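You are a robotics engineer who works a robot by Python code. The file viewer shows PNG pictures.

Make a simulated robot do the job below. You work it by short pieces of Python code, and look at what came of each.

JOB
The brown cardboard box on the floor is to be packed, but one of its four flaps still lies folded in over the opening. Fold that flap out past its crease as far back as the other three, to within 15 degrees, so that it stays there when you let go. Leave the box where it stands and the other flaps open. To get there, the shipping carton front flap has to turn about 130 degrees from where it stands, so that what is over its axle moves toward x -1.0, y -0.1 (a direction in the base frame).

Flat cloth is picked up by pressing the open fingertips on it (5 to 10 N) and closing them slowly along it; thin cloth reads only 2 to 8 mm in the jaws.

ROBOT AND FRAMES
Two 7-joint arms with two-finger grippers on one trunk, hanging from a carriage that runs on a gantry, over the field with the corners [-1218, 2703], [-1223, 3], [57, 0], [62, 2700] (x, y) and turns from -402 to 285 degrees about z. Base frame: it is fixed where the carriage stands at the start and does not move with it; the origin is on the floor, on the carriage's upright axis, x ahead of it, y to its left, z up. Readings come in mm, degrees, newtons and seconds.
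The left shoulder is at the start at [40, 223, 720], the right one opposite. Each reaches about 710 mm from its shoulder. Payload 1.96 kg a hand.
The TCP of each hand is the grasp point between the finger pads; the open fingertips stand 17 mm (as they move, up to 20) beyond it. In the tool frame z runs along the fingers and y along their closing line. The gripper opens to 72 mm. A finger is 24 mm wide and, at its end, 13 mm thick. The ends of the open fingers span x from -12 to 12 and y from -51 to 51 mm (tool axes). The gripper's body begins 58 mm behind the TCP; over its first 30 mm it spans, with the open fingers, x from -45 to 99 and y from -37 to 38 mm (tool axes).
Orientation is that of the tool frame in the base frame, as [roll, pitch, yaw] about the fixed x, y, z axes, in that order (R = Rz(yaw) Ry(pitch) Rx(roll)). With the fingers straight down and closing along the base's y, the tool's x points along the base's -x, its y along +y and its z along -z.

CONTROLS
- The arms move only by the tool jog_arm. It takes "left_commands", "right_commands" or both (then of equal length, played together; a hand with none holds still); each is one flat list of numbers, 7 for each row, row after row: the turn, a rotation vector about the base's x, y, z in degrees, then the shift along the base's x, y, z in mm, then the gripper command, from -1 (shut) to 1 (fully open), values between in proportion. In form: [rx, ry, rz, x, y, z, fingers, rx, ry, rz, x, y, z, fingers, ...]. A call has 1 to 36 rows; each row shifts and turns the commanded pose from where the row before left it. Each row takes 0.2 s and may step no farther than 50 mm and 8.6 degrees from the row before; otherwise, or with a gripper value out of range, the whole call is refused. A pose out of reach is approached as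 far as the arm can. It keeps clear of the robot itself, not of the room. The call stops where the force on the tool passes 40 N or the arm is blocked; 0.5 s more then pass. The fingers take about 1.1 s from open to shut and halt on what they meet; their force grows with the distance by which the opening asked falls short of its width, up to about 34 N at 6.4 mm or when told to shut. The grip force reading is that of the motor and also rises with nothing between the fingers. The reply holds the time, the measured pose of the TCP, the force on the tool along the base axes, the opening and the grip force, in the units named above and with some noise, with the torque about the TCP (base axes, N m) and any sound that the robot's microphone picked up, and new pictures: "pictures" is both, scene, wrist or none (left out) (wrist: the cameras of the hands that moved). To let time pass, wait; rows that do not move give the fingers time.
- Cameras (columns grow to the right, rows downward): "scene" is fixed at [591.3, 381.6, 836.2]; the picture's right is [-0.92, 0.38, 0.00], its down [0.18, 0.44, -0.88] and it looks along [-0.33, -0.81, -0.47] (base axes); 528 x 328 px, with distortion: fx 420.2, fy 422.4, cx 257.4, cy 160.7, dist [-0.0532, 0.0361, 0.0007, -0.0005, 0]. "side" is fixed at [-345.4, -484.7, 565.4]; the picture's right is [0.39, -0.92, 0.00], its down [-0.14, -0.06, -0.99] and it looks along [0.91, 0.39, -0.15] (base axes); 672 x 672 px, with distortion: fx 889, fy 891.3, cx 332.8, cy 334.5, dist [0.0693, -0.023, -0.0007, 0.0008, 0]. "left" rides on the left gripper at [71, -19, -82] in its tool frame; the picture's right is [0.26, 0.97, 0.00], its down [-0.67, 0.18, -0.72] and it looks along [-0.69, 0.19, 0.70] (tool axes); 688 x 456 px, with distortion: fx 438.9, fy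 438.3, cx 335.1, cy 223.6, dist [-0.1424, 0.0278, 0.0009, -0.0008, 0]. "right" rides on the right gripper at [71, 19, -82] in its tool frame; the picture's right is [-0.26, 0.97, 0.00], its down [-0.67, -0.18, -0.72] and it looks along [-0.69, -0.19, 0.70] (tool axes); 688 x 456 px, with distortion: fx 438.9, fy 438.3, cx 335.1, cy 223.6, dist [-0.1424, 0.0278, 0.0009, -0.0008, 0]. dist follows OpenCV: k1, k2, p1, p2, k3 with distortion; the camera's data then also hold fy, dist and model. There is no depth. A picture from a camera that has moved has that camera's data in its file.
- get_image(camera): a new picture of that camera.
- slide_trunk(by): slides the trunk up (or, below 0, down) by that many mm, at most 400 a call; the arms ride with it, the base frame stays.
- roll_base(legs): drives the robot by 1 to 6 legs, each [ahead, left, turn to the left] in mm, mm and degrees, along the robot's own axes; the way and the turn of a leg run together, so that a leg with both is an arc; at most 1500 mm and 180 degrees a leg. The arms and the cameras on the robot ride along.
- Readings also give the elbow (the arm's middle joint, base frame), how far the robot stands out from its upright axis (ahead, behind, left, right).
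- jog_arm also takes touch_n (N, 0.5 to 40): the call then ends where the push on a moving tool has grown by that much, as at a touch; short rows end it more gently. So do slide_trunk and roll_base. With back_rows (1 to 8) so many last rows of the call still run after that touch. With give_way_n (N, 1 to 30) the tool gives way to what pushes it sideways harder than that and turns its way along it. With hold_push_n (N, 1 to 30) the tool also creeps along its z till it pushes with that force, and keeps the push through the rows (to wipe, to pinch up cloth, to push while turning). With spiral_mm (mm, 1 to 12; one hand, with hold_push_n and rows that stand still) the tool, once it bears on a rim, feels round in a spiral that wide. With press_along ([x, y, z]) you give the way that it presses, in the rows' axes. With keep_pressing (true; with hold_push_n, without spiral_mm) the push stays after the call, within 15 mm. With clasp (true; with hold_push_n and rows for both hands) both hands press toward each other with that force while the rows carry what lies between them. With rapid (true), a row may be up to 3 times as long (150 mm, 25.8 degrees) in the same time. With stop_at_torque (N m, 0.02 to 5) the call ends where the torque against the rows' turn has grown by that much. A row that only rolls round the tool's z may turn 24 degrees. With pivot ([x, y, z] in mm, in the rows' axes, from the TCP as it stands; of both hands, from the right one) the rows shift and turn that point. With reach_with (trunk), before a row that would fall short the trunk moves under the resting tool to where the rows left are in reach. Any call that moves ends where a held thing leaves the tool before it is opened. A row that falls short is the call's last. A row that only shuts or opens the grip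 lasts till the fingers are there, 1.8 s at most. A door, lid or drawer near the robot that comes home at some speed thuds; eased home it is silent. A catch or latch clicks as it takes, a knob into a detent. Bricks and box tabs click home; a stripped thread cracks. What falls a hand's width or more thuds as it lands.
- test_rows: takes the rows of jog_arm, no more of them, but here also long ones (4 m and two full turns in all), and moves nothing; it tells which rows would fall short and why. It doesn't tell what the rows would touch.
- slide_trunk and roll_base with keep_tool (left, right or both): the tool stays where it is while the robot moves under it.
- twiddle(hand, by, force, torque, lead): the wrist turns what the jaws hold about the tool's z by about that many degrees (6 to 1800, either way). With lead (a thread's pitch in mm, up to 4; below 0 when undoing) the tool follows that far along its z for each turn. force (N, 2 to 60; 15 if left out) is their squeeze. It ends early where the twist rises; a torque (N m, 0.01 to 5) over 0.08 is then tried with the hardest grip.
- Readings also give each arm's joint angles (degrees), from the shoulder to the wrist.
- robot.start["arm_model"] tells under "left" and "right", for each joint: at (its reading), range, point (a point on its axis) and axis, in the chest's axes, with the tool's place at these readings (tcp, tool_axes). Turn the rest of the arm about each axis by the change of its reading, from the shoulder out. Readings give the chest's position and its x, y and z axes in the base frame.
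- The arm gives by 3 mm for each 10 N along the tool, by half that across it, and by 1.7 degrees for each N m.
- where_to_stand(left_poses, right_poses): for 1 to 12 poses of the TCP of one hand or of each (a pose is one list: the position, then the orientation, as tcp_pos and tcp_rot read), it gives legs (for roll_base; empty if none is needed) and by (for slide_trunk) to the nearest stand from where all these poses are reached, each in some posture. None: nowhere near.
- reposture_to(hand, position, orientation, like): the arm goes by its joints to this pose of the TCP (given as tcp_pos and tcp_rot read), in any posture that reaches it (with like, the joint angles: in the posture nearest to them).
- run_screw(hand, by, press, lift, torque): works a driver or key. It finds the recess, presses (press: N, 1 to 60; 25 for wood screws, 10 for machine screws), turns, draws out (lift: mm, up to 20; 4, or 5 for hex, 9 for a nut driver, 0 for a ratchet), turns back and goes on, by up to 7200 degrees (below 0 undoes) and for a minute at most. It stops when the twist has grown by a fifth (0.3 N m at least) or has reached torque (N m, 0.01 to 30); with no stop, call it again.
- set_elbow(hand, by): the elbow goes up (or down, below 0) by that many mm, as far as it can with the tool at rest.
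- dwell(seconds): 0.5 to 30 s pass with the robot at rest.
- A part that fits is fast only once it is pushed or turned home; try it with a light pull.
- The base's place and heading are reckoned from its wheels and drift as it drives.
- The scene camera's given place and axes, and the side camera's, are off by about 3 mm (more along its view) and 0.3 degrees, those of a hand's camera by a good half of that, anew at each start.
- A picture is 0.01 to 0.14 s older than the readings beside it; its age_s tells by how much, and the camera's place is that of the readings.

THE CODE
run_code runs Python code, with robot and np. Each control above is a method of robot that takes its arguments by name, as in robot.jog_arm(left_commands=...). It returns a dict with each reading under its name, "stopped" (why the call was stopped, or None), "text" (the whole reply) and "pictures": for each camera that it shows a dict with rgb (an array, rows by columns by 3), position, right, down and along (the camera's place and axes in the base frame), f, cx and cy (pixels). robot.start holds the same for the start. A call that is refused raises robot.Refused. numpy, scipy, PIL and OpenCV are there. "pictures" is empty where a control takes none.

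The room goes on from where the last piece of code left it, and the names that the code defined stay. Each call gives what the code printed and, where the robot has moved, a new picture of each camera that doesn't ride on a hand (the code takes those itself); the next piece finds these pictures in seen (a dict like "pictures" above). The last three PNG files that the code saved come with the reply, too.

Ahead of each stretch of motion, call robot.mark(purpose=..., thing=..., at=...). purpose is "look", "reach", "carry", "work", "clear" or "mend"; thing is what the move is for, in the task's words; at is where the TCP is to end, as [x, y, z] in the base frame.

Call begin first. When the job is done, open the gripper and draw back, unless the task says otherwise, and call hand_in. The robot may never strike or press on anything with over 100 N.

Request:
begin()

```text
The code runs in /workdir/runs/start0.
time: 0.0
left_tcp_pos: [308.3, -50.2, 598.3]
left_tcp_rot: [180.0, 0.0, -180.0]
left_ft_force: [0.3, 0.4, -0.4]
left_torque: [0.01, 0.04, 0.02]
left_grip_width: 71.9
left_finger_force: 0.0
left_joint angles: [136.8, -9.9, 66.6, 95.6, 51.7, -42.6, 20.7]
left_elbow: [221.5, 150.2, 896.1]
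right_tcp_pos: [242.3, -334.5, 569.6]
right_tcp_rot: [180.0, 0.1, 180.0]
right_ft_force: [0.1, -1.2, 0.2]
right_torque: [0.01, 0.0, 0.0]
right_grip_width: 72.0
right_finger_force: 0.1
right_joint angles: [169.3, 4.1, -29.2, 140.8, -1.9, -27.9, -28.5]
right_elbow: [115.9, -256.4, 972.1]
trunk travel left (down, up): [-43.0, 797.0]
robot x, y, heading: [1.6, 1.5, -0.0]
stands out: [354.0, 94.0, 282.0, 385.0]
chest position: [0.2, 1.3, 720.8]
chest axes: [[1.0, 0.0, 0.0], [0.0, 1.0, 0.0], [0.0, 0.0, 1.0]]
at 0 s; pictures: scene, side
```

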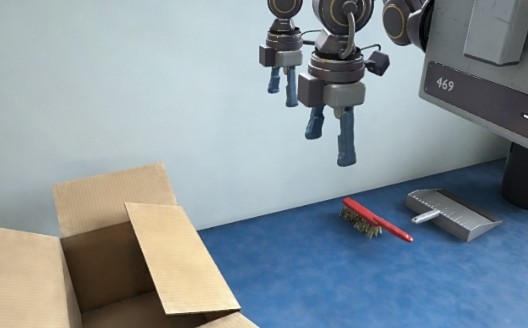

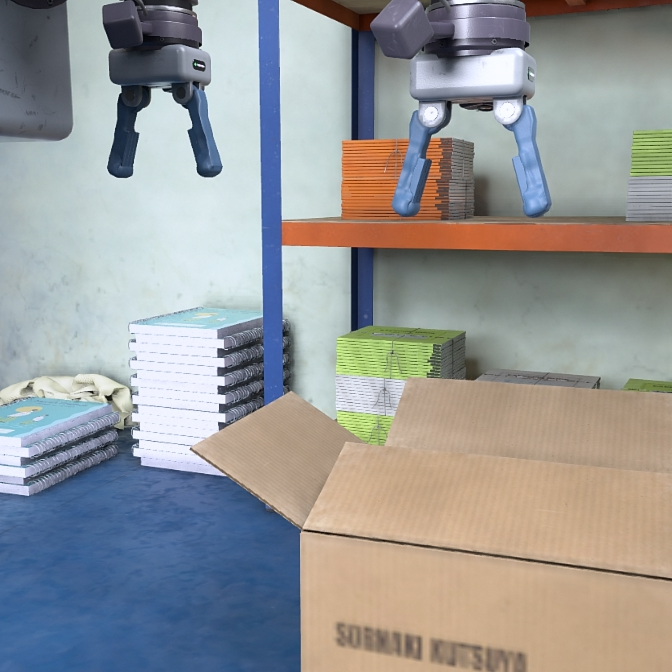

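```python
from PIL import Image
import cv2
P={}
for c in ['scene','side','left','right']:
    r=robot.get_image(camera=c)
    p=r['pictures'][c]; P[c]=p
    print(c,{k:v for k,v in p.items() if k!='rgb'})
Image.fromarray(P['left']['rgb']).save('l.png')
Image.fromarray(P['right']['rgb']).save('r.png')
Image.fromarray(P['scene']['rgb']).resize((1584,984),Image.LANCZOS).save('s.png')
print(robot.start['arm_model'])
```

```text
scene {'position': array([591.3, 381.6, 836.2]), 'right': array([-0.9249,  0.3801,  0.    ]), 'down': array([ 0.1798,  0.4375, -0.881 ]), 'along': array([-0.3349, -0.8149, -0.4731]), 'f': 420.2, 'cx': 257.4, 'cy': 160.7, 'fy': 422.4, 'dist': array([-0.0532,  0.0361,  0.0007, -0.0005,  0.    ]), 'model': 'radial', 'age_s': 0.098}
side {'position': array([-345.4, -484.7,  565.4]), 'right': array([ 0.3912, -0.9203,  0.    ]), 'down': array([-0.1407, -0.0598, -0.9882]), 'along': array([ 0.9095,  0.3866, -0.1529]), 'f': 889.0, 'cx': 332.8, 'cy': 334.5, 'fy': 891.3, 'dist': array([ 0.0693, -0.023 , -0.0007,  0.0008,  0.    ]), 'model': 'radial', 'age_s': 0.056}
left {'position': array([237.7, -70.7, 680.5]), 'right': array([-0.2615,  0.9652,  0.0013]), 'down': array([0.6754, 0.1821, 0.7146]), 'along': array([ 0.6896,  0.1878, -0.6995]), 'f': 438.9, 'cx': 335.1, 'cy': 223.6, 'fy': 438.3, 'dist': array([-0.1424,  0.0278,  0.0009, -0.0008,  0.    ]), 'model': 'radial', 'age_s': 0.021}
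right {'position': array([ 171.3, -313. ,  650. ]), 'right': array([ 2.622e-01,  9.651e-01, -1.000e-04]), 'down': array([ 0.6742, -0.183 ,  0.7155]), 'along': array([ 0.6905, -0.1876, -0.6986]), 'f': 438.9, 'cx': 335.1, 'cy': 223.6, 'fy': 438.3, 'dist': array([-0.1424,  0.0278,  0.0009, -0.0008,  0.    ]), 'model': 'radial', 'age_s': 0.049}
{'left': {'at': [136.82, -9.93, 66.56, 95.6, 51.73, -42.61, 20.67], 'range': [[-66.0, 170.0], [-23.0, 147.0], [-147.0, 147.0], [2.0, 144.0], [-84.0, 84.0], [-115.0, 115.0], [-172.0, 172.0]], 'point': [[40.0, 157.9, 0.0], [40.0, 222.7, 0.0], [92.7, 209.2, 56.2], [220.7, 152.7, 176.4], [263.3, -34.6, 102.2], [307.3, -51.2, 51.2], [307.3, -51.2, -3.8]], 'axis': [[0.0, -1.0, 0.0], [-0.7292, 0.0, 0.6843], [-0.6741, 0.1724, -0.7183], [0.7159, 0.3919, -0.5778], [0.6886, -0.2598, 0.677], [-0.3529, -0.9356, 0.0], [-0.0001, 0.0, 1.0]], 'slides': [False, False, False, False, False, False, False], 'tcp': [307.3, -51.2, -121.8], 'tool_axes': [[-1.0, 0.0, -0.0001], [0.0, 1.0, 0.0], [0.0001, 0.0, -1.0]]}, 'right': {'at': [169.3, 4.13, -29.17, 140.76, -1.87, -27.88, -28.52], 'range': [[-66.0, 170.0], [-23.0, 147.0], [-147.0, 147.0], [2.0, 144.0], [-84.0, 84.0], [-115.0, 115.0], [-172.0, 172.0]], 'point': [[40.0, -157.9, 0.0], [40.0, -222.7, 0.0], [54.5, -228.3, 76.6], [111.9, -254.9, 250.0], [214.1, -318.0, 82.7], [242.6, -333.5, 21.4], [242.6, -333.5, -33.6]], 'axis': [[0.0, -1.0, 0.0], [0.9826, 0.0, -0.1857], [0.1852, -0.072, 0.9801], [0.4906, 0.8709, -0.0287], [-0.7766, 0.4221, -0.4676], [-0.4775, -0.8786, -0.0001], [0.0001, 0.0001, -1.0]], 'slides': [False, False, False, False, False, False, False], 'tcp': [242.6, -333.5, -151.6], 'tool_axes': [[-1.0, 0.0, -0.0001], [0.0, 1.0, 0.0001], [0.0001, 0.0001, -1.0]]}}
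at 0 s; pictures: l.png, r.png, s.png
```

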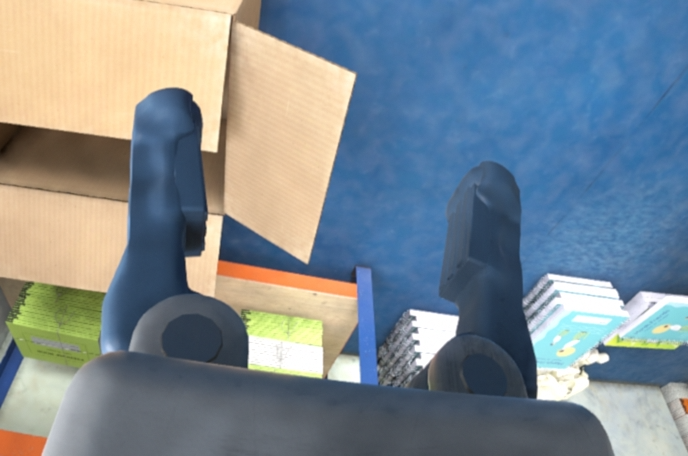

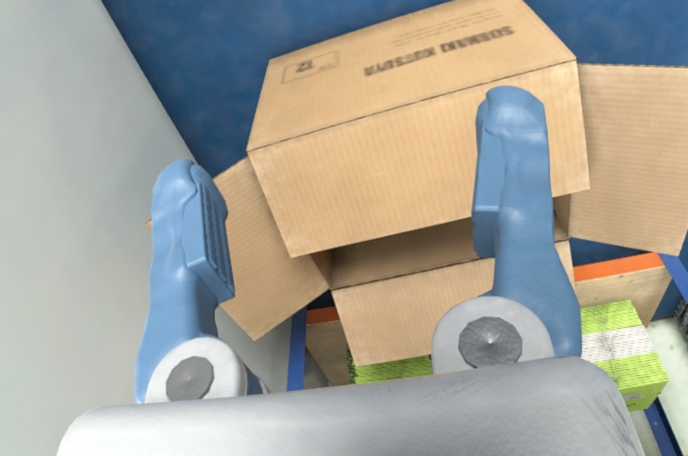

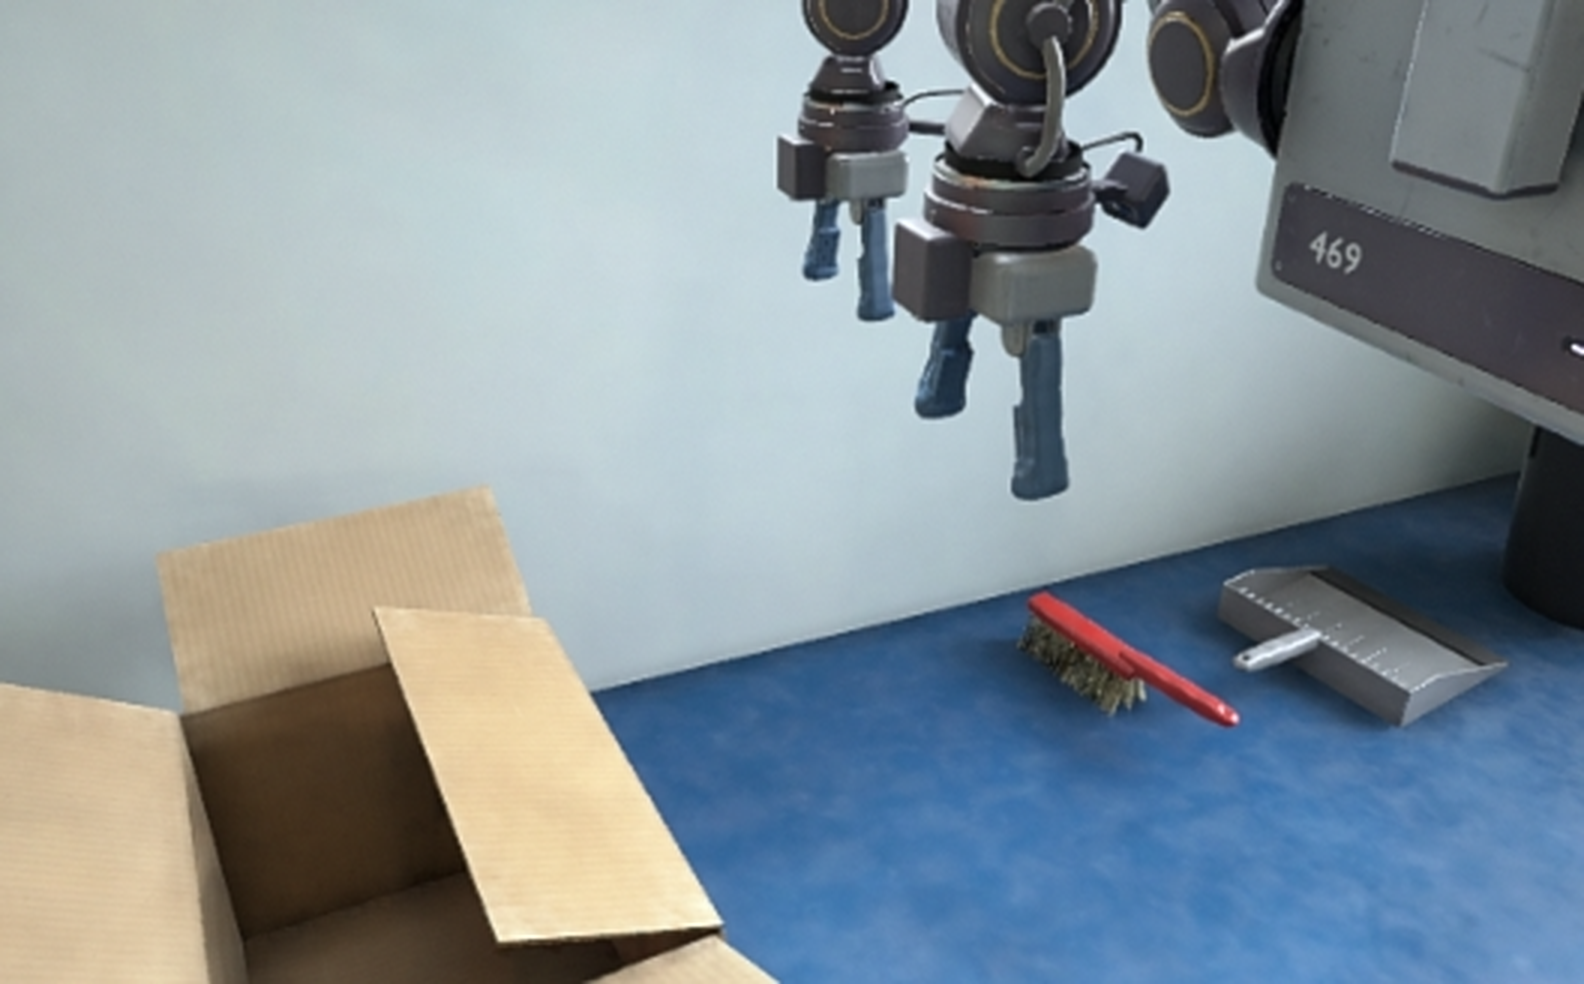

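```python
def ray(p,uv):
    K=np.array([[p['f'],0,p['cx']],[0,p['fy'],p['cy']],[0,0,1]])
    n=cv2.undistortPointsIter(np.array([[uv]],float),K,np.array(p['dist']),None,None,(3,100,1e-9))[0,0]
    d=n[0]*p['right']+n[1]*p['down']+p['along']
    return np.array(p['position'],float),d/np.linalg.norm(d)
def proj(p,X):
    X=np.atleast_2d(X)-p['position']
    Xc=np.stack([X@p['right'],X@p['down'],X@p['along']],1)
    K=np.array([[p['f'],0,p['cx']],[0,p['fy'],p['cy']],[0,0,1]])
    return cv2.projectPoints(Xc,np.zeros(3),np.zeros(3),K,np.array(p['dist']))[0][:,0]
def tri(obs,PP=None):
    PP=PP or P
    A=np.zeros((3,3));b=np.zeros(3)
    for c,uv in obs.items():
        o,d=ray(PP[c],uv);M=np.eye(3)-np.outer(d,d);A+=M;b+=M@o
    X=np.linalg.solve(A,b)
    return X,{c:np.round(proj(PP[c],X)[0]-uv,1).tolist() for c,uv in obs.items()}
s=lambda u,v:((u+.5)/3-.5,(v+.5)/3-.5)
O={'A':dict(scene=s(722,930),side=(302,530),right=(577,62),left=(232,14)),
'B':dict(scene=s(545,618),right=(247,151)),
'C':dict(scene=s(497,941),side=(346,442),right=(590,189),left=(217,152)),
'D':dict(scene=s(373,607),right=(291,257)),
'E':dict(scene=s(181,714),right=(331,290)),
'F':dict(right=(569,240),left=(223,214)),
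'G':dict(side=(191,448),left=(356,73)),
'H':dict(side=(291,391),left=(308,264),right=(679,255)),
'I':dict(scene=s(488,486),right=(147,223)),
'J':dict(scene=s(157,553),right=(253,340))}
X={}
for k,o in O.items():
    X[k],e=tri(o);print(k,X[k].round(1),e)
Image.fromarray(P['right']['rgb']).resize((688*2,456*2),Image.LANCZOS).save('r.png')
Image.fromarray(P['left']['rgb']).resize((688*2,456*2),Image.LANCZOS).save('l.png')
Image.fromarray(P['side']['rgb'][336:,150:]).resize((522*3,336*3),Image.LANCZOS).save('s.png')
```

```text
A [ 412.4 -127.8  242.3] {'scene': [1.5, 0.1], 'side': [-1.7, -0.4], 'right': [-3.6, 1.4], 'left': [0.5, 2.2]}
B [ 435.2 -490.7  242.7] {'scene': [0.9, 0.8], 'right': [-0.8, 2.3]}
C [ 544.7 -120.2  295.5] {'scene': [1.5, 0.5], 'side': [-1.7, 0.1], 'right': [-2.8, 1.8], 'left': [0.1, 1.3]}
D [ 568.9 -479.6  294.5] {'scene': [0.6, 0.7], 'right': [-0.5, 1.5]}
E [ 718.2 -468.9  243.8] {'scene': [0.5, 0.6], 'right': [-0.3, 1.1]}
F [ 682.5 -109.7  252. ] {'right': [0.1, -0.2], 'left': [-0.1, 0.3]}
G [409.5  -5.2 311.6] {'side': [-1.1, 0.2], 'left': [-1.1, 0.5]}
H [677.2  12.5 316.2] {'side': [-2.3, -0.7], 'left': [0.3, -1.0], 'right': [-2.5, 1.5]}
I [ 452.6 -612.7  309.6] {'scene': [0.4, 0.6], 'right': [-0.6, 1.5]}
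J [ 722.4 -594.9  313. ] {'scene': [0.4, 0.7], 'right': [-0.4, 1.2]}
at 0 s; pictures: r.png, l.png, s.png
```

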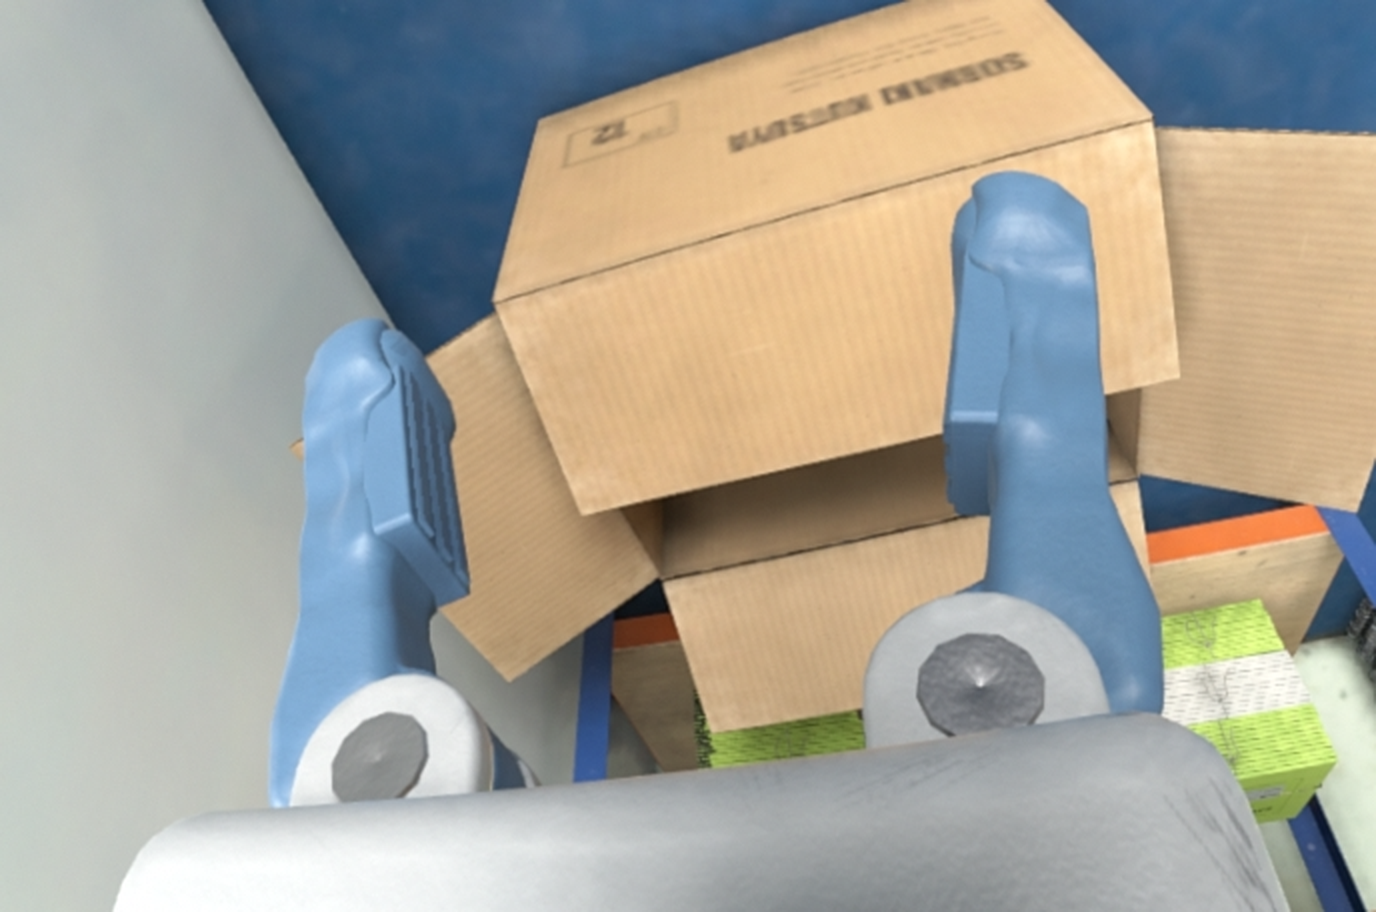

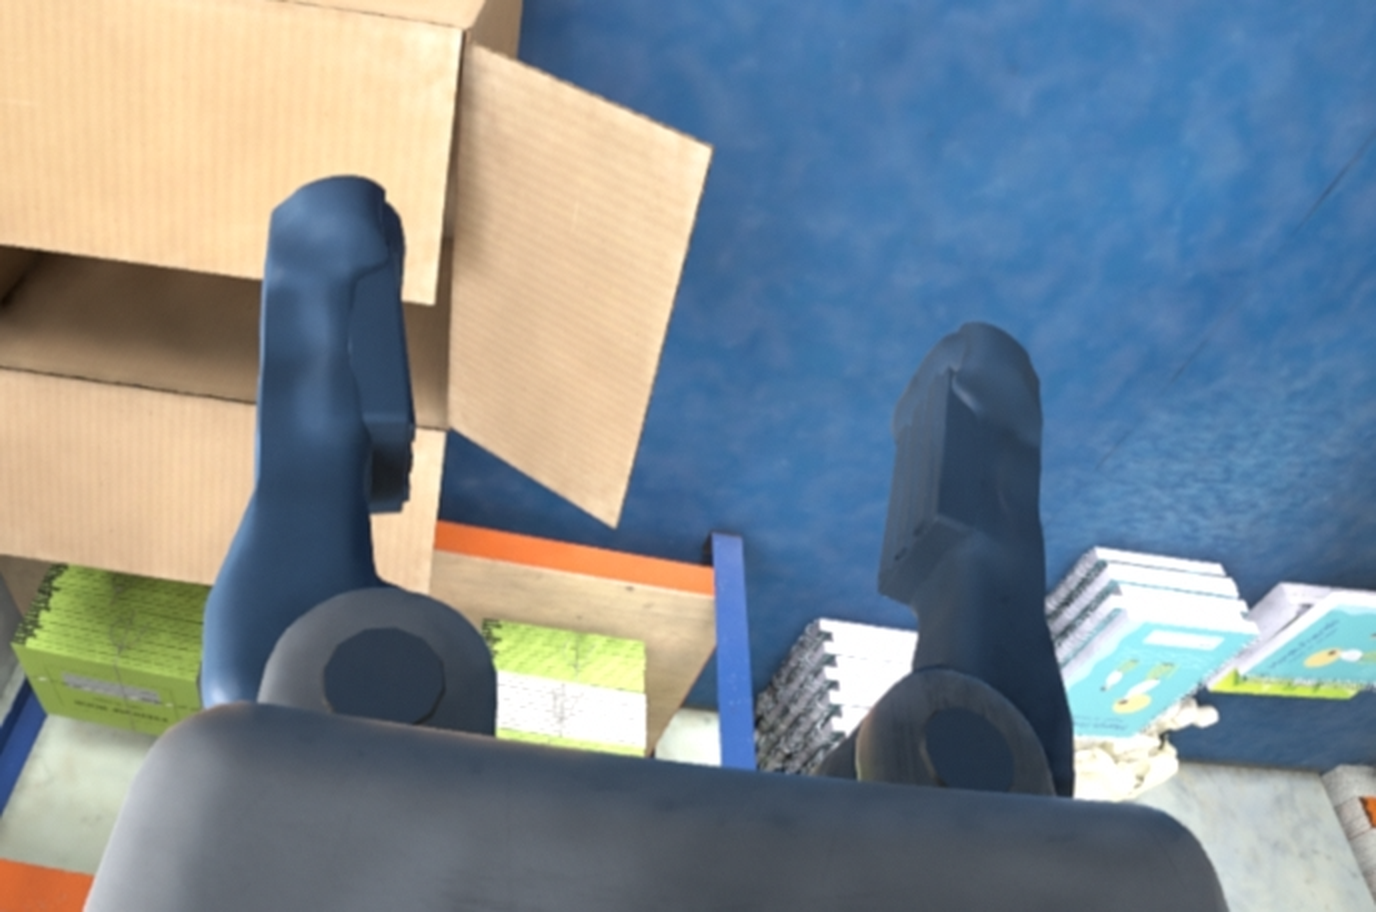

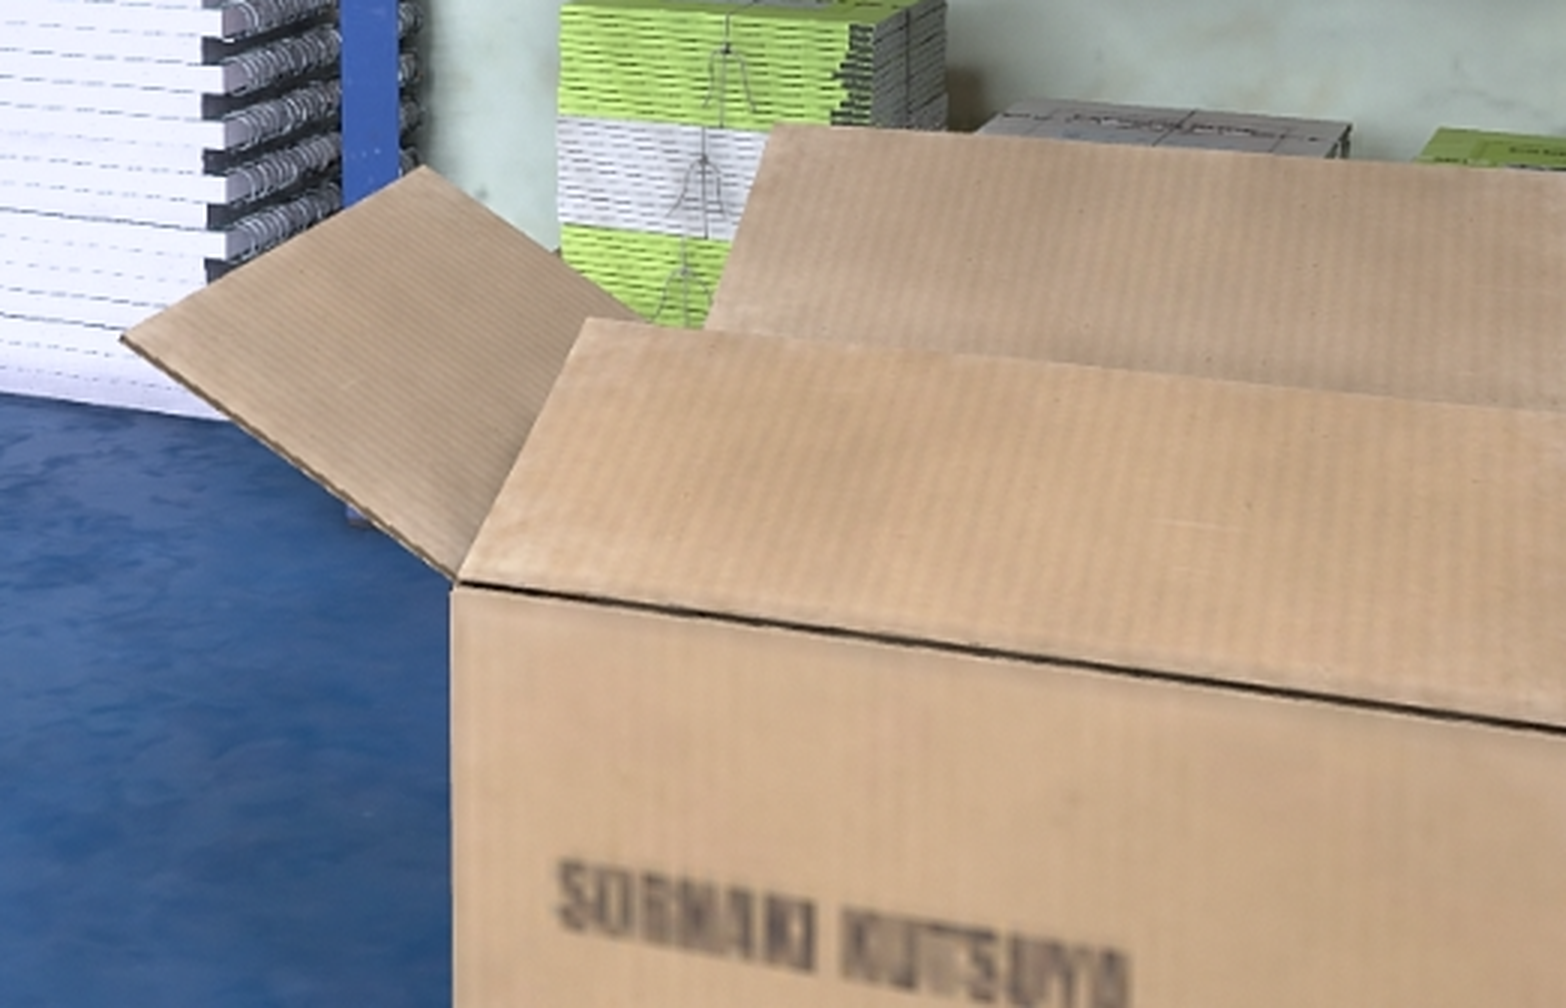

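```python
from scipy.spatial.transform import Rotation as R
yaw=np.radians(3.7)
U=np.array([np.cos(yaw),np.sin(yaw),0]);V=np.array([-np.sin(yaw),np.cos(yaw),0]);W=np.array([0,0,1.])
H0=(X['A']+X['B'])/2
print(H0)
for k in X: print(k,np.round([(X[k]-H0)@U,(X[k]-H0)@V,(X[k]-H0)@W],1))
def ori(al):
    a=np.radians(al)
    z=-np.sin(a)*U-np.cos(a)*W; y=V; x=np.cross(y,z)
    return R.from_matrix(np.stack([x,y,z],1))
def pose_tip(u,w,al,v=30):
    Ro=ori(al); tip=H0+u*U+w*W+v*V
    return tip-17*Ro.as_matrix()[:,2],Ro
def pose_arc(phi,al,r=118,v=30):
    return pose_tip(r*np.cos(np.radians(phi)),r*np.sin(np.radians(phi)),al,v)
def aslist(p): return [float(x) for x in np.r_[p[0],p[1].as_euler('xyz',degrees=True)].round(1)]
for a0 in (25,35,45):
    a=np.radians(a0)
    ps=[pose_tip(120+70*np.sin(a),5+70*np.cos(a),a0),pose_arc(3,a0),pose_arc(45,a0-20),pose_arc(90,-5),pose_arc(140,-20),pose_arc(190,-30)]
    r=robot.where_to_stand(right_poses=[aslist(p) for p in ps])
    print(a0,r['text'])
r=robot.get_image(camera='scene');print(r.keys(),r['text'])
# wall line, things on the floor
def onz(c,uv,z=0):
    o,d=ray(P[c],uv);return (o+d*(z-o[2])/d[2]).round(0)
print('wall',onz('scene',s(600,690)),onz('scene',s(1500,478)),'brush',onz('scene',s(1110,712)),'pan',onz('scene',s(1400,725)),'post',onz('scene',s(1560,620)))
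print('shelf foot',onz('left',(362,268)))
```

```text
[ 423.78211796 -309.24260848  242.5118888 ]
A [  0.3 181.8  -0.2]
B [  -0.3 -181.8    0.2]
C [132.9 180.8  53. ]
D [ 133.8 -179.3   52. ]
E [ 283.5 -178.3    1.3]
F [271.1 182.4   9.5]
G [  5.3 304.4  69.1]
H [273.7 304.8  73.7]
I [   9.1 -304.7   67.1]
J [ 279.5 -304.3   70.5]
25 legs: [[53.4, -0.1, 0.0], [0.0, 0.0, 60.0]]
by: 0.0
35 legs: None
by: None
45 legs: None
by: None
dict_keys(['stopped', 'text', 'taken', 'pictures']) taken
wall [ 350. -696.    0.] [-971. -677.    0.] brush [-136. -455.    0.] pan [-405. -319.    0.] post [-733. -390.    0.]
shelf foot [1043.  218.    0.]
at 0 s; pictures: scene, side
```

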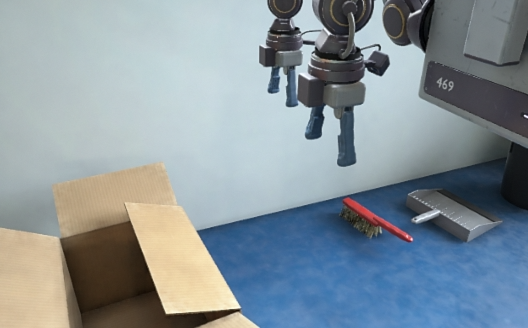

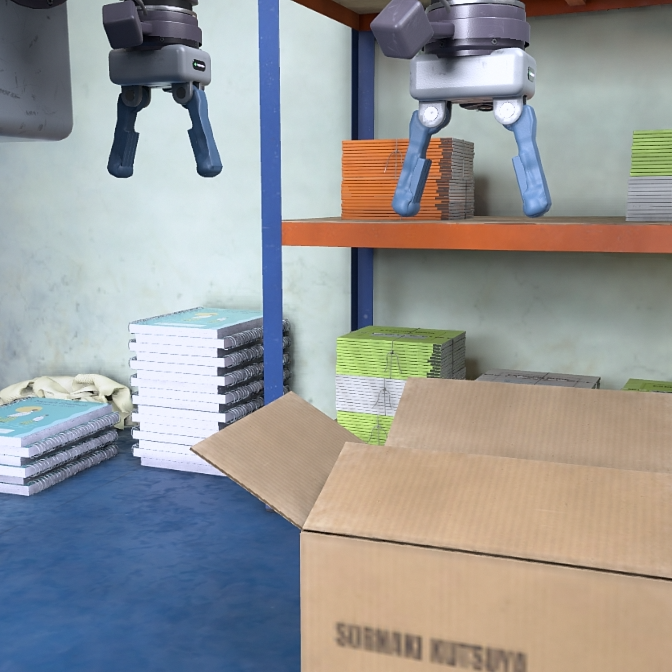

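```python
from scipy.optimize import least_squares
AM=robot.start['arm_model']
def rod(a,t):
    K=np.array([[0,-a[2],a[1]],[a[2],0,-a[0]],[-a[1],a[0],0]]);return np.eye(3)+np.sin(t)*K+(1-np.cos(t))*K@K
MM={h:{k:np.array(v,float) for k,v in AM[h].items()} for h in AM}
def fk(h,q,st):
    m=MM[h];Rm=rod([0,0,1],np.radians(st[3]));t=np.array(st[:3],float);pts=[]
    for i in range(7):
        p=m['point'][i];a=m['axis'][i]/np.linalg.norm(m['axis'][i])
        pts.append(Rm@p+t)
        Q=rod(a,np.radians(q[i]-m['at'][i]))
        t=t+Rm@(p-Q@p);Rm=Rm@Q
    return Rm@m['tcp']+t,Rm@m['tool_axes'].T,np.array(pts)
def ik(h,pose,st,q0=None,reg=0.01):
    m=MM[h];q0=m['at'] if q0 is None else q0
    lo,hi=m['range'][:,0]+2,m['range'][:,1]-2
    q0=np.clip(q0,lo+.01,hi-.01);Rt=pose[1].as_matrix()
    def f(q):
        p,Rm,_=fk(h,q,st)
        return np.r_[p-pose[0],200*R.from_matrix(Rm@Rt.T).as_rotvec(),reg*(q-q0)]
    s_=least_squares(f,q0,bounds=(lo,hi),max_nfev=60)
    return s_.x,np.linalg.norm(s_.fun[:6])
for h,hds in (('right',(0,20,35,50,65)),('left',(-60,-80,-100))):
  for hd in hds:
    for v in (30,100):
      out=[]
      for a0 in (0,15,25,35,45):
        a=np.radians(a0)
        q,e=ik(h,pose_arc(5,a0,r=122,v=v),[54,2,680,hd]);q2,e2=ik(h,pose_tip(165,45,a0,v=v),[54,2,680,hd])
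        out.append(f'{a0}:{e:.0f}/{e2:.0f} el{q[3]:.0f} w{q[5]:.0f}')
      print(h,hd,v,out)
```

```text
right 0 30 ['0:0/0 el48 w-39', '15:15/34 el12 w-70', '25:40/59 el12 w-76', '35:64/84 el12 w-81', '45:89/109 el12 w-86']
right 0 100 ['0:0/0 el52 w-37', '15:11/30 el12 w-71', '25:35/55 el12 w-77', '35:60/80 el12 w-82', '45:85/105 el12 w-87']
right 20 30 ['0:0/0 el78 w-20', '15:0/0 el57 w-47', '25:0/10 el34 w-69', '35:17/34 el12 w-86', '45:42/59 el12 w-92']
right 20 100 ['0:0/0 el82 w-18', '15:0/0 el63 w-44', '25:0/3 el42 w-65', '35:11/28 el12 w-88', '45:36/53 el12 w-93']
right 35 30 ['0:0/0 el89 w-12', '15:0/0 el73 w-37', '25:0/0 el58 w-54', '35:0/7 el35 w-75', '45:16/31 el12 w-93']
right 35 100 ['0:0/0 el94 w-8', '15:0/0 el79 w-33', '25:0/0 el65 w-51', '35:0/0 el47 w-70', '45:6/22 el12 w-95']
right 50 30 ['0:0/0 el92 w-10', '15:0/0 el79 w-32', '25:0/0 el66 w-48', '35:0/0 el49 w-66', '45:2/15 el12 w-93']
right 50 100 ['0:0/0 el101 w-3', '15:0/0 el87 w-27', '25:0/0 el76 w-43', '35:0/0 el61 w-60', '45:0/1 el40 w-80']
right 65 30 ['0:0/0 el87 w-8', '15:0/0 el76 w-32', '25:0/0 el64 w-48', '35:12/0 el46 w-57', '45:3/14 el12 w-91']
right 65 100 ['0:0/0 el100 w-2', '15:0/0 el88 w-25', '25:0/0 el77 w-41', '35:0/0 el64 w-57', '45:0/0 el45 w-76']
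left -60 30 ['0:0/0 el43 w-32', '15:0/7 el20 w-63', '25:16/25 el12 w-72', '35:35/45 el12 w-76', '45:54/65 el12 w-80']
left -60 100 ['0:0/0 el71 w-16', '15:0/0 el56 w-38', '25:0/0 el40 w-58', '35:3/14 el12 w-82', '45:25/36 el12 w-86']
left -80 30 ['0:0/0 el76 w-14', '15:0/0 el62 w-35', '25:0/0 el47 w-53', '35:0/6 el25 w-75', '45:17/28 el12 w-87']
left -80 100 ['0:0/0 el92 w-4', '15:0/0 el79 w-25', '25:0/0 el68 w-42', '35:0/0 el53 w-59', '45:0/4 el31 w-81']
left -100 30 ['0:0/0 el91 w-9', '15:0/0 el75 w-27', '25:0/0 el65 w-47', '35:0/0 el49 w-65', '45:1/13 el12 w-92']
left -100 100 ['0:0/0 el101 w-2', '15:0/0 el85 w-19', '25:0/0 el74 w-38', '35:0/0 el60 w-56', '45:10/7 el52 w-72']
at 0 s; pictures: none, as the robot has not moved
```

```python
for hd,zc,a0,v in ((40,680,30,50),(45,680,30,50),(50,720,28,60),(55,720,30,60)):
    st=[53,3,zc,hd];q=MM['right']['at'].copy()
    print(hd,zc,a0,v)
    ps=[pose_tip(120,200,a0*.5,v+50),pose_tip(160,100,a0*.8,v),pose_tip(158,48,a0,v)]+[pose_arc(ph,np.interp(ph,[0,40,130,190],[a0,a0-5,-15,-20]),r=125,v=v) for ph in (5,30,60,90,120,150,175,200)]
    for p in ps:
        q,e=ik('right',p,st,q);print('  ',p[0].round(0),q.round(0),round(e,1),fk('right',q,st)[2][3].round(0))
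```

```text
40 680 30 50
   [ 541. -201.  459.] [147.  31. -39. 105.   5. -45. -15.] 0.0 [ 426. -171.  848.]
   [ 587. -249.  358.] [112.  47. -23.  69.  -1. -59. -15.] 0.0 [ 482. -186.  720.]
   [ 587. -249.  305.] [ 87.  49.  -7.  48.  -3. -69. -12.] 0.0 [ 483. -188.  645.]
   [ 553. -251.  268.] [ 85.  49.  -5.  56.  -4. -59. -12.] 0.0 [ 481. -189.  637.]
   [ 536. -252.  320.] [109.  48. -23.  78.  -2. -50. -16.] 0.0 [ 483. -188.  711.]
   [ 488. -255.  367.] [132.  41. -44. 108.  -7. -28. -19.] 0.0 [ 461. -185.  789.]
   [ 421. -259.  384.] [142.  38. -60. 133. -15.  -0. -30.] 0.0 [ 440. -196.  823.]
   [ 355. -264.  367.] [ 89.  43. -61. 142. -82.  27. -59.] 9.0 [ 486. -178.  665.]
   [ 308. -267.  321.] [ 96.  83. -45. 139. -71.  36. -94.] 0.0 [ 407. -332.  662.]
   [ 291. -268.  270.] [ 108.  103.  -43.  128.  -57.   36. -100.] 0.0 [ 336. -376.  637.]
   [ 298. -267.  216.] [118. 113. -43. 115. -44.  34. -97.] 0.0 [ 301. -382.  605.]
45 680 30 50
   [ 541. -201.  459.] [152.  34. -47. 108.   5. -43. -17.] 0.0 [ 434. -163.  852.]
   [ 587. -249.  358.] [117.  53. -30.  72.   0. -57. -18.] 0.0 [ 492. -179.  725.]
   [ 587. -249.  305.] [ 90.  56. -10.  53.  -3. -66. -14.] 0.0 [ 494. -179.  654.]
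   [ 553. -251.  268.] [ 86.  56.  -7.  59.  -4. -57. -14.] 0.0 [ 492. -181.  643.]
   [ 536. -252.  320.] [112.  53. -29.  81.  -4. -48. -17.] 0.0 [ 494. -178.  713.]
   [ 488. -255.  367.] [133.  44. -53. 109. -12. -27. -20.] 0.0 [ 475. -168.  787.]
   [ 421. -259.  384.] [142.  41. -70. 133. -22.   0. -33.] 0.0 [ 458. -178.  814.]
   [ 355. -264.  367.] [ 91.  55. -62. 142. -82.  25. -66.] 5.0 [ 492. -194.  669.]
   [ 308. -267.  321.] [100.  90. -53. 137. -73.  32. -96.] 0.0 [ 409. -325.  659.]
   [ 291. -268.  270.] [110. 106. -52. 125. -63.  33. -99.] 0.0 [ 352. -357.  631.]
   [ 298. -267.  216.] [119. 115. -50. 112. -51.  33. -94.] 0.0 [ 325. -361.  601.]
50 720 28 60
   [ 541. -191.  459.] [151.  42. -52. 109.   4. -35. -18.] 0.0 [ 460. -154.  870.]
   [ 586. -239.  358.] [112.  61. -27.  71.  -1. -51. -18.] 0.0 [ 504. -169.  740.]
   [ 586. -239.  306.] [ 77.  62.   0.  50.  -5. -61. -13.] 0.0 [ 499. -168.  666.]
   [ 552. -241.  269.] [ 70.  61.   5.  54.  -7. -53. -12.] 0.0 [ 495. -170.  651.]
   [ 535. -242.  321.] [103.  60. -25.  78.  -9. -42. -14.] 0.0 [ 506. -164.  723.]
   [ 487. -245.  367.] [123.  50. -52. 107. -20. -19. -17.] 0.0 [ 500. -144.  786.]
   [ 420. -249.  385.] [127.  51. -66. 129. -32.   9. -33.] 0.0 [ 495. -157.  798.]
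   [ 354. -254.  367.] [125.  75. -75. 137. -57.  31. -69.] 0.0 [ 472. -247.  738.]
   [ 307. -257.  321.] [126. 101. -74. 127. -69.  35. -91.] 0.0 [ 404. -315.  669.]
   [ 290. -258.  270.] [131. 114. -73. 114. -64.  36. -91.] 0.0 [ 365. -327.  630.]
   [ 297. -257.  216.] [137. 121. -70.  99. -54.  35. -84.] 0.0 [ 345. -322.  600.]
55 720 30 60
   [ 541. -191.  459.] [156.  44. -62. 109.   3. -36. -20.] 0.0 [ 468. -141.  870.]
   [ 586. -239.  358.] [116.  67. -32.  70.   1. -52. -22.] 0.0 [ 511. -161.  737.]
   [ 586. -239.  305.] [ 70.  68.   7.  47.  -5. -64. -15.] 0.0 [ 504. -159.  659.]
   [ 552. -241.  268.] [ 61.  67.  13.  52.  -7. -55. -14.] 0.0 [ 500. -161.  645.]
   [ 535. -242.  320.] [101.  65. -30.  76. -15. -44. -12.] 0.0 [ 514. -148.  714.]
   [ 487. -245.  367.] [118.  54. -58. 105. -30. -19. -15.] 0.0 [ 515. -117.  770.]
   [ 421. -249.  384.] [120.  56. -71. 127. -42.   8. -34.] 0.0 [ 512. -131.  775.]
   [ 354. -254.  367.] [118.  81. -76. 134. -65.  29. -70.] 0.0 [ 481. -230.  720.]
   [ 307. -257.  321.] [121. 106. -74. 124. -73.  33. -90.] 0.0 [ 411. -297.  662.]
   [ 290. -258.  270.] [127. 118. -72. 110. -67.  34. -89.] 0.0 [ 372. -308.  626.]
   [ 297. -257.  216.] [133. 125. -70.  96. -57.  33. -81.] 0.0 [ 353. -303.  597.]
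at 0 s; pictures: none, as the robot has not moved
```

```python
P0={k:dict(v) for k,v in P.items()}
vv=60
pre=pose_tip(158,48,28,vv)
robot.mark(purpose='reach',thing='shipping carton front flap',at=[float(x) for x in pre[0].round(0)])
r=robot.roll_base(legs=[[56,-3,50]])
print(r['text']);last=r
for c in ('left','right'):
    P[c]=robot.get_image(camera=c)['pictures'][c]
    Image.fromarray(P[c]['rgb']).save(c[0]+'.png')
```

```text
time: 2.5
left_tcp_pos: [287.0, 223.5, 597.6]
left_tcp_rot: [180.0, 0.1, -129.9]
left_ft_force: [-0.2, 1.4, 0.5]
left_torque: [-0.05, -0.02, -0.02]
left_grip_width: 71.9
left_finger_force: 0.0
left_joint angles: [136.8, -9.9, 66.6, 95.6, 51.7, -42.6, 20.7]
left_elbow: [75.3, 287.7, 897.3]
right_tcp_pos: [461.6, -5.4, 568.5]
right_tcp_rot: [179.9, 0.0, -129.9]
right_ft_force: [-0.1, -0.5, 0.0]
right_torque: [0.01, -0.02, -0.01]
right_grip_width: 72.0
right_finger_force: 0.1
right_joint angles: [169.3, 4.1, -29.1, 140.7, -1.9, -27.9, -28.5]
right_elbow: [316.1, -56.3, 970.7]
trunk travel left (down, up): [-43.0, 797.0]
robot x, y, heading: [54.4, 20.7, 50.3]
stands out: [354.0, 94.0, 282.0, 385.0]
chest position: [49.8, 21.2, 720.2]
chest axes: [[0.6414, 0.7672, 0.0004], [-0.7672, 0.6414, 0.0004], [0.0, -0.0005, 1.0]]
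at 3 s; pictures: scene, side, l.png, r.png
```

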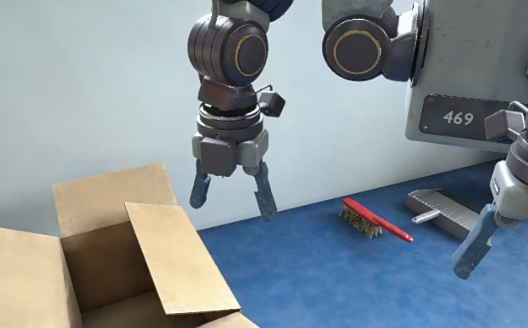

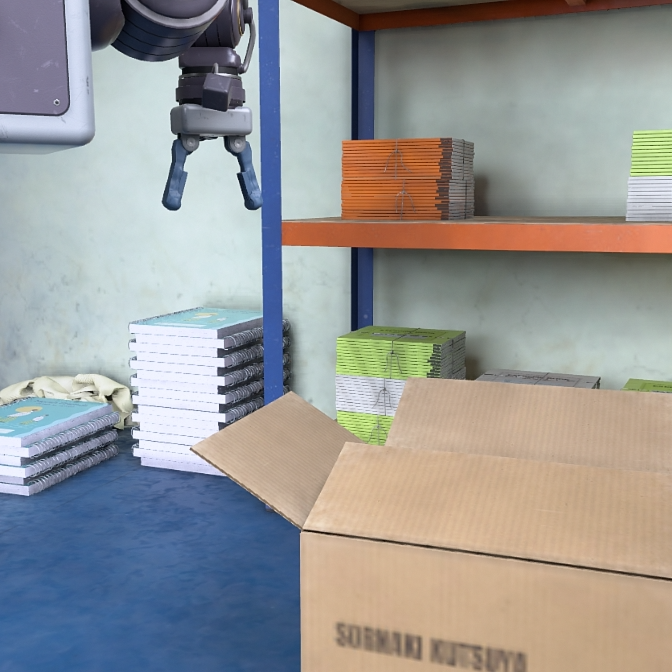

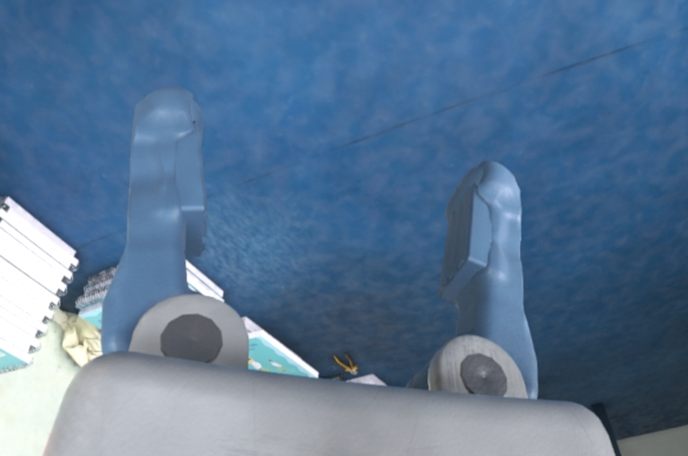

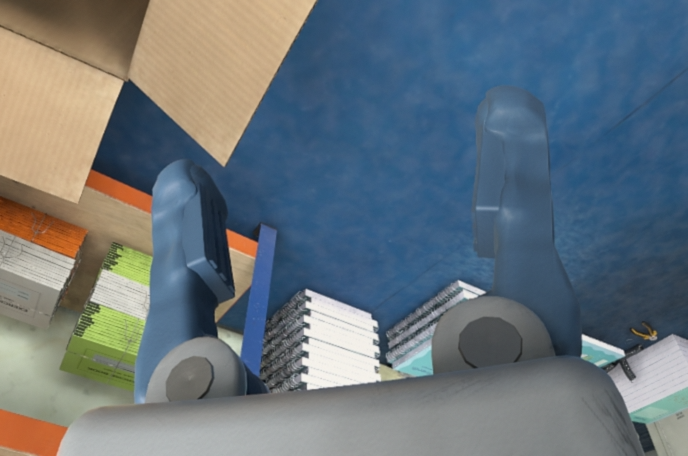

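```python
print('H reproj',proj(P['right'],X['H']),'seen 225,166')
PP=dict(P0);PP['r2']=P['right']
for k,o in {'K':dict(side=(408,377.5),r2=(79,203)),'F':dict(right=(569,240),left=(223,214),r2=(126,81)),'H':dict(side=(291,391),left=(308,264),right=(679,255),r2=(225,166))}.items():
    x,e=tri(o,PP);print(k,np.round([(x-H0)@U,(x-H0)@V,(x-H0)@W],1),e)
def cur(r): return np.array(r['right_tcp_pos'],float),R.from_euler('xyz',r['right_tcp_rot'],degrees=True)
def rows(p0,ps,g=1):
    out=[]
    for p in ps:
        out+=[*(p[1]*p0[1].inv()).as_rotvec(degrees=True),*(p[0]-p0[0]),g];p0=p
    return [float(x) for x in out]
def mx(rw):
    a=np.array(rw).reshape(-1,7);return len(a),np.linalg.norm(a[:,:3],axis=1).max().round(1),np.linalg.norm(a[:,3:6],axis=1).max().round(1)
def bez(c,t):
    c=[np.array(x,float) for x in c]
    while len(c)>1:c=[a*(1-t)+b*t for a,b in zip(c,c[1:])]
    return c[0]
c0=cur(last)
pre=pose_tip(161,52,28,vv)
dR=(pre[1]*c0[1].inv()).as_rotvec()
n=14
ts=[0.5*(i/n)+0.5*(.5-.5*np.cos(np.pi*i/n)) for i in range(1,n+1)]
app=[(bez([c0[0],c0[0]+[55,-120,-60],pre[0]+[0,15,90],pre[0]],t),R.from_rotvec(dR*t)*c0[1]) for t in ts]
rw=rows(c0,app);print(mx(rw));print(robot.test_rows(right_commands=rw)['text'])
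alf=lambda ph:np.interp(ph,[0,40,150,200],[28,28,3,0])
ins=[pose_tip(146,24,28,vv),pose_tip(130,12,28,vv)]
sw=[pose_arc(ph,alf(ph),r=122,v=vv) for ph in range(15,200,10)]
rw2=rows(c0,app+ins+sw);print(mx(rw2));print(robot.test_rows(right_commands=rw2)['text'])
st=[49.8,21.2,720,50.1];q=np.array(last['right_joint angles'])
for p in app+ins+sw:
    q,e=ik('right',p,st,q);print('  ',p[0].round(0),q.round(0),round(e,1),fk('right',q,st)[2][3].round(0))
```

```text
H reproj [[222.30365667 163.86390773]] seen 225,166
K [410.9 182.2  71.1] {'side': [-1.4, 1.0], 'r2': [-2.2, 0.6]}
F [279.  183.9   3.6] {'right': [-0.6, -0.0], 'left': [1.6, 1.4], 'r2': [-1.0, -2.0]}
H [275.7 306.2  72.6] {'side': [-2.7, -0.3], 'left': [1.2, -0.5], 'right': [-2.2, 1.6], 'r2': [-1.9, -0.8]}
(14, np.float64(4.9), np.float64(37.4))
every row is in reach
(35, np.float64(4.9), np.float64(37.4))
every row is in reach
   [469. -20. 561.] [167.   6. -32. 139.  -2. -28. -30.] 0.0 [331. -58. 966.]
   [478. -39. 550.] [165.  10. -36. 137.  -1. -27. -33.] 0.0 [349. -62. 960.]
   [489. -62. 536.] [162.  14. -40. 134.  -0. -27. -35.] 0.0 [371. -68. 949.]
   [502. -86. 518.] [158.  19. -44. 130.  -0. -28. -37.] 0.0 [396. -75. 935.]
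   [ 517. -112.  498.] [154.  26. -47. 124.   0. -29. -37.] 0.0 [422. -85. 915.]
   [ 531. -137.  475.] [149.  32. -48. 116.   0. -31. -37.] 0.0 [446. -97. 890.]
   [ 546. -161.  450.] [144.  39. -47. 108.   1. -34. -36.] 0.0 [ 466. -109.  861.]
   [ 559. -183.  425.] [138.  46. -45.  98.   1. -38. -35.] 0.0 [ 482. -122.  830.]
   [ 569. -201.  400.] [130.  52. -40.  88.   2. -43. -33.] 0.0 [ 493. -134.  797.]
   [ 578. -215.  376.] [120.  57. -33.  78.   3. -48. -30.] 0.0 [ 499. -143.  764.]
   [ 583. -225.  354.] [108.  61. -24.  69.   2. -52. -27.] 0.0 [ 502. -149.  733.]
   [ 587. -232.  336.] [ 95.  63. -13.  60.   1. -57. -24.] 0.0 [ 500. -153.  704.]
   [ 588. -236.  321.] [ 83.  64.  -3.  51.  -1. -61. -20.] 0.0 [ 497. -157.  679.]
   [ 589. -238.  310.] [ 73.  64.   6.  44.  -2. -65. -17.] 0.0 [ 492. -159.  658.]
   [ 574. -239.  282.] [ 62.  63.  14.  42.  -4. -62. -16.] 0.0 [ 485. -161.  638.]
   [ 558. -240.  270.] [ 62.  63.  14.  46.  -4. -58. -16.] 0.0 [ 485. -162.  638.]
   [ 545. -241.  289.] [ 79.  65.   1.  59.  -0. -53. -20.] 0.0 [ 494. -163.  671.]
   [ 538. -242.  309.] [ 92.  66. -10.  67.   3. -50. -23.] 0.0 [ 497. -164.  697.]
   [ 528. -242.  327.] [105.  65. -21.  75.   4. -48. -24.] 0.0 [ 498. -166.  721.]
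   [ 514. -243.  344.] [117.  63. -33.  83.   2. -43. -24.] 0.0 [ 496. -166.  746.]
   [ 497. -244.  358.] [125.  61. -43.  92.  -2. -37. -24.] 0.0 [ 493. -164.  768.]
   [ 478. -246.  369.] [131.  58. -51. 101.  -5. -31. -24.] 0.0 [ 490. -161.  786.]
   [ 457. -247.  376.] [134.  56. -57. 108.  -9. -24. -25.] 0.0 [ 487. -159.  798.]
   [ 436. -248.  380.] [136.  55. -62. 114. -12. -18. -27.] 0.0 [ 485. -159.  805.]
   [ 414. -250.  380.] [137.  55. -65. 120. -14. -11. -30.] 0.0 [ 483. -162.  806.]
   [ 392. -251.  377.] [137.  57. -68. 124. -17.  -4. -34.] 0.0 [ 483. -170.  801.]
   [ 372. -252.  370.] [136.  60. -70. 127. -20.   3. -38.] 0.0 [ 481. -182.  791.]
   [ 353. -254.  359.] [136.  65. -72. 128. -23.  10. -42.] 0.0 [ 479. -198.  776.]
   [ 336. -255.  346.] [135.  71. -73. 128. -25.  16. -47.] 0.0 [ 473. -217.  758.]
   [ 321. -256.  329.] [135.  77. -73. 127. -28.  21. -52.] 0.0 [ 464. -236.  737.]
   [ 310. -256.  311.] [135.  83. -73. 124. -28.  24. -55.] 0.0 [ 453. -253.  717.]
   [ 303. -257.  291.] [136.  89. -72. 120. -27.  25. -56.] 0.0 [ 441. -265.  699.]
   [ 299. -257.  270.] [138.  94. -71. 116. -25.  26. -57.] 0.0 [ 430. -274.  681.]
   [ 299. -257.  249.] [139.  99. -70. 111. -22.  26. -57.] 0.0 [ 419. -280.  665.]
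   [ 302. -257.  228.] [141. 103. -69. 106. -19.  25. -57.] 0.0 [ 409. -284.  650.]
at 3 s; pictures: scene, side
```

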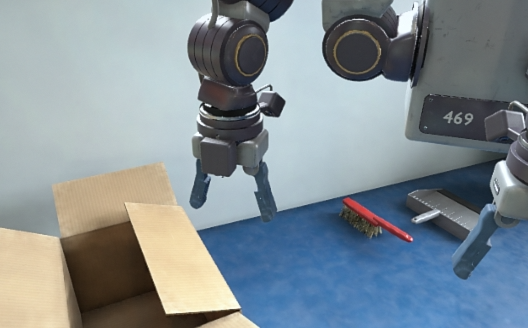

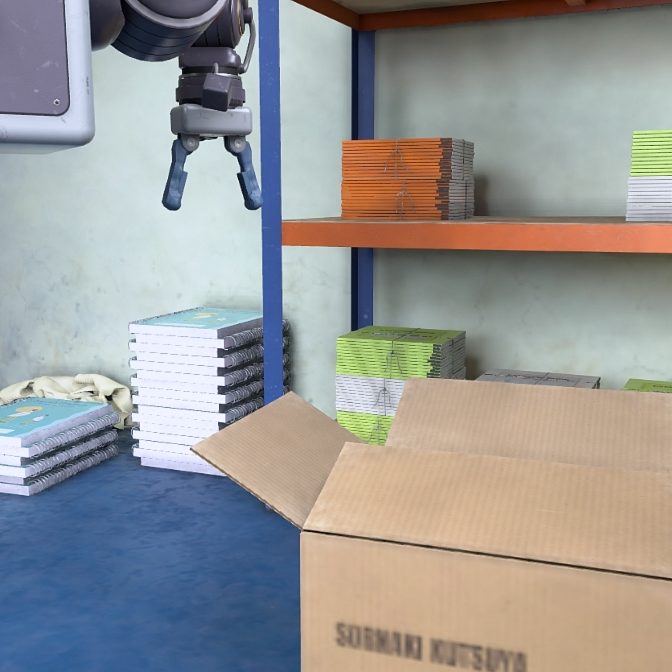

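```python
robot.mark(purpose='reach',thing='shipping carton front flap',at=[float(x) for x in pre[0].round(0)])
r=robot.jog_arm(right_commands=rw,pictures='wrist');last=r
def show(r):
    print('\n'.join(l for l in r['text'].split('\n') if not l.startswith('left_')),'\nstopped',r['stopped'])
show(r);print(aslist(pre))
P['right']=r['pictures']['right']
def overlay(p,pts,name,k=2):
    im=cv2.resize(np.ascontiguousarray(p['rgb']),None,fx=k,fy=k,interpolation=cv2.INTER_CUBIC)
    pts=np.array(pts);d=pts-p['position'];ok=(d@p['along'])/np.linalg.norm(d,axis=1)>0.6
    for uv in proj(p,pts[ok]): cv2.circle(im,tuple(int(round((x+.5)*k-.5)) for x in uv),2,(255,0,0),-1)
    Image.fromarray(im).save(name)
overlay(P['right'],np.linspace(X['C'],X['D'],37),'r.png')
```

```text
time: 5.9
right_tcp_pos: [587.9, -241.2, 308.4]
right_tcp_rot: [179.9, -28.2, -176.2]
right_ft_force: [0.1, -0.7, 0.1]
right_torque: [-0.01, 0.01, -0.04]
right_grip_width: 72.0
right_finger_force: 0.1
right_joint angles: [71.4, 63.6, 4.4, 43.6, -7.5, -65.0, -13.6]
right_elbow: [491.5, -160.5, 655.6]
right joints allow a turn about the tool's z of: [230.0, -190.0]
trunk travel left (down, up): [-43.0, 797.0]
robot x, y, heading: [54.3, 20.7, 50.3]
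stands out: [354.0, 94.0, 282.0, 696.0]
chest position: [50.4, 19.5, 720.2]
chest axes: [[0.6411, 0.7675, 0.0], [-0.7675, 0.6411, 0.0], [0.0, 0.0, 1.0]] 
stopped None
[588.5, -238.5, 309.5, 180.0, -28.0, -176.3]
at 6 s; pictures: scene, side, r.png
```

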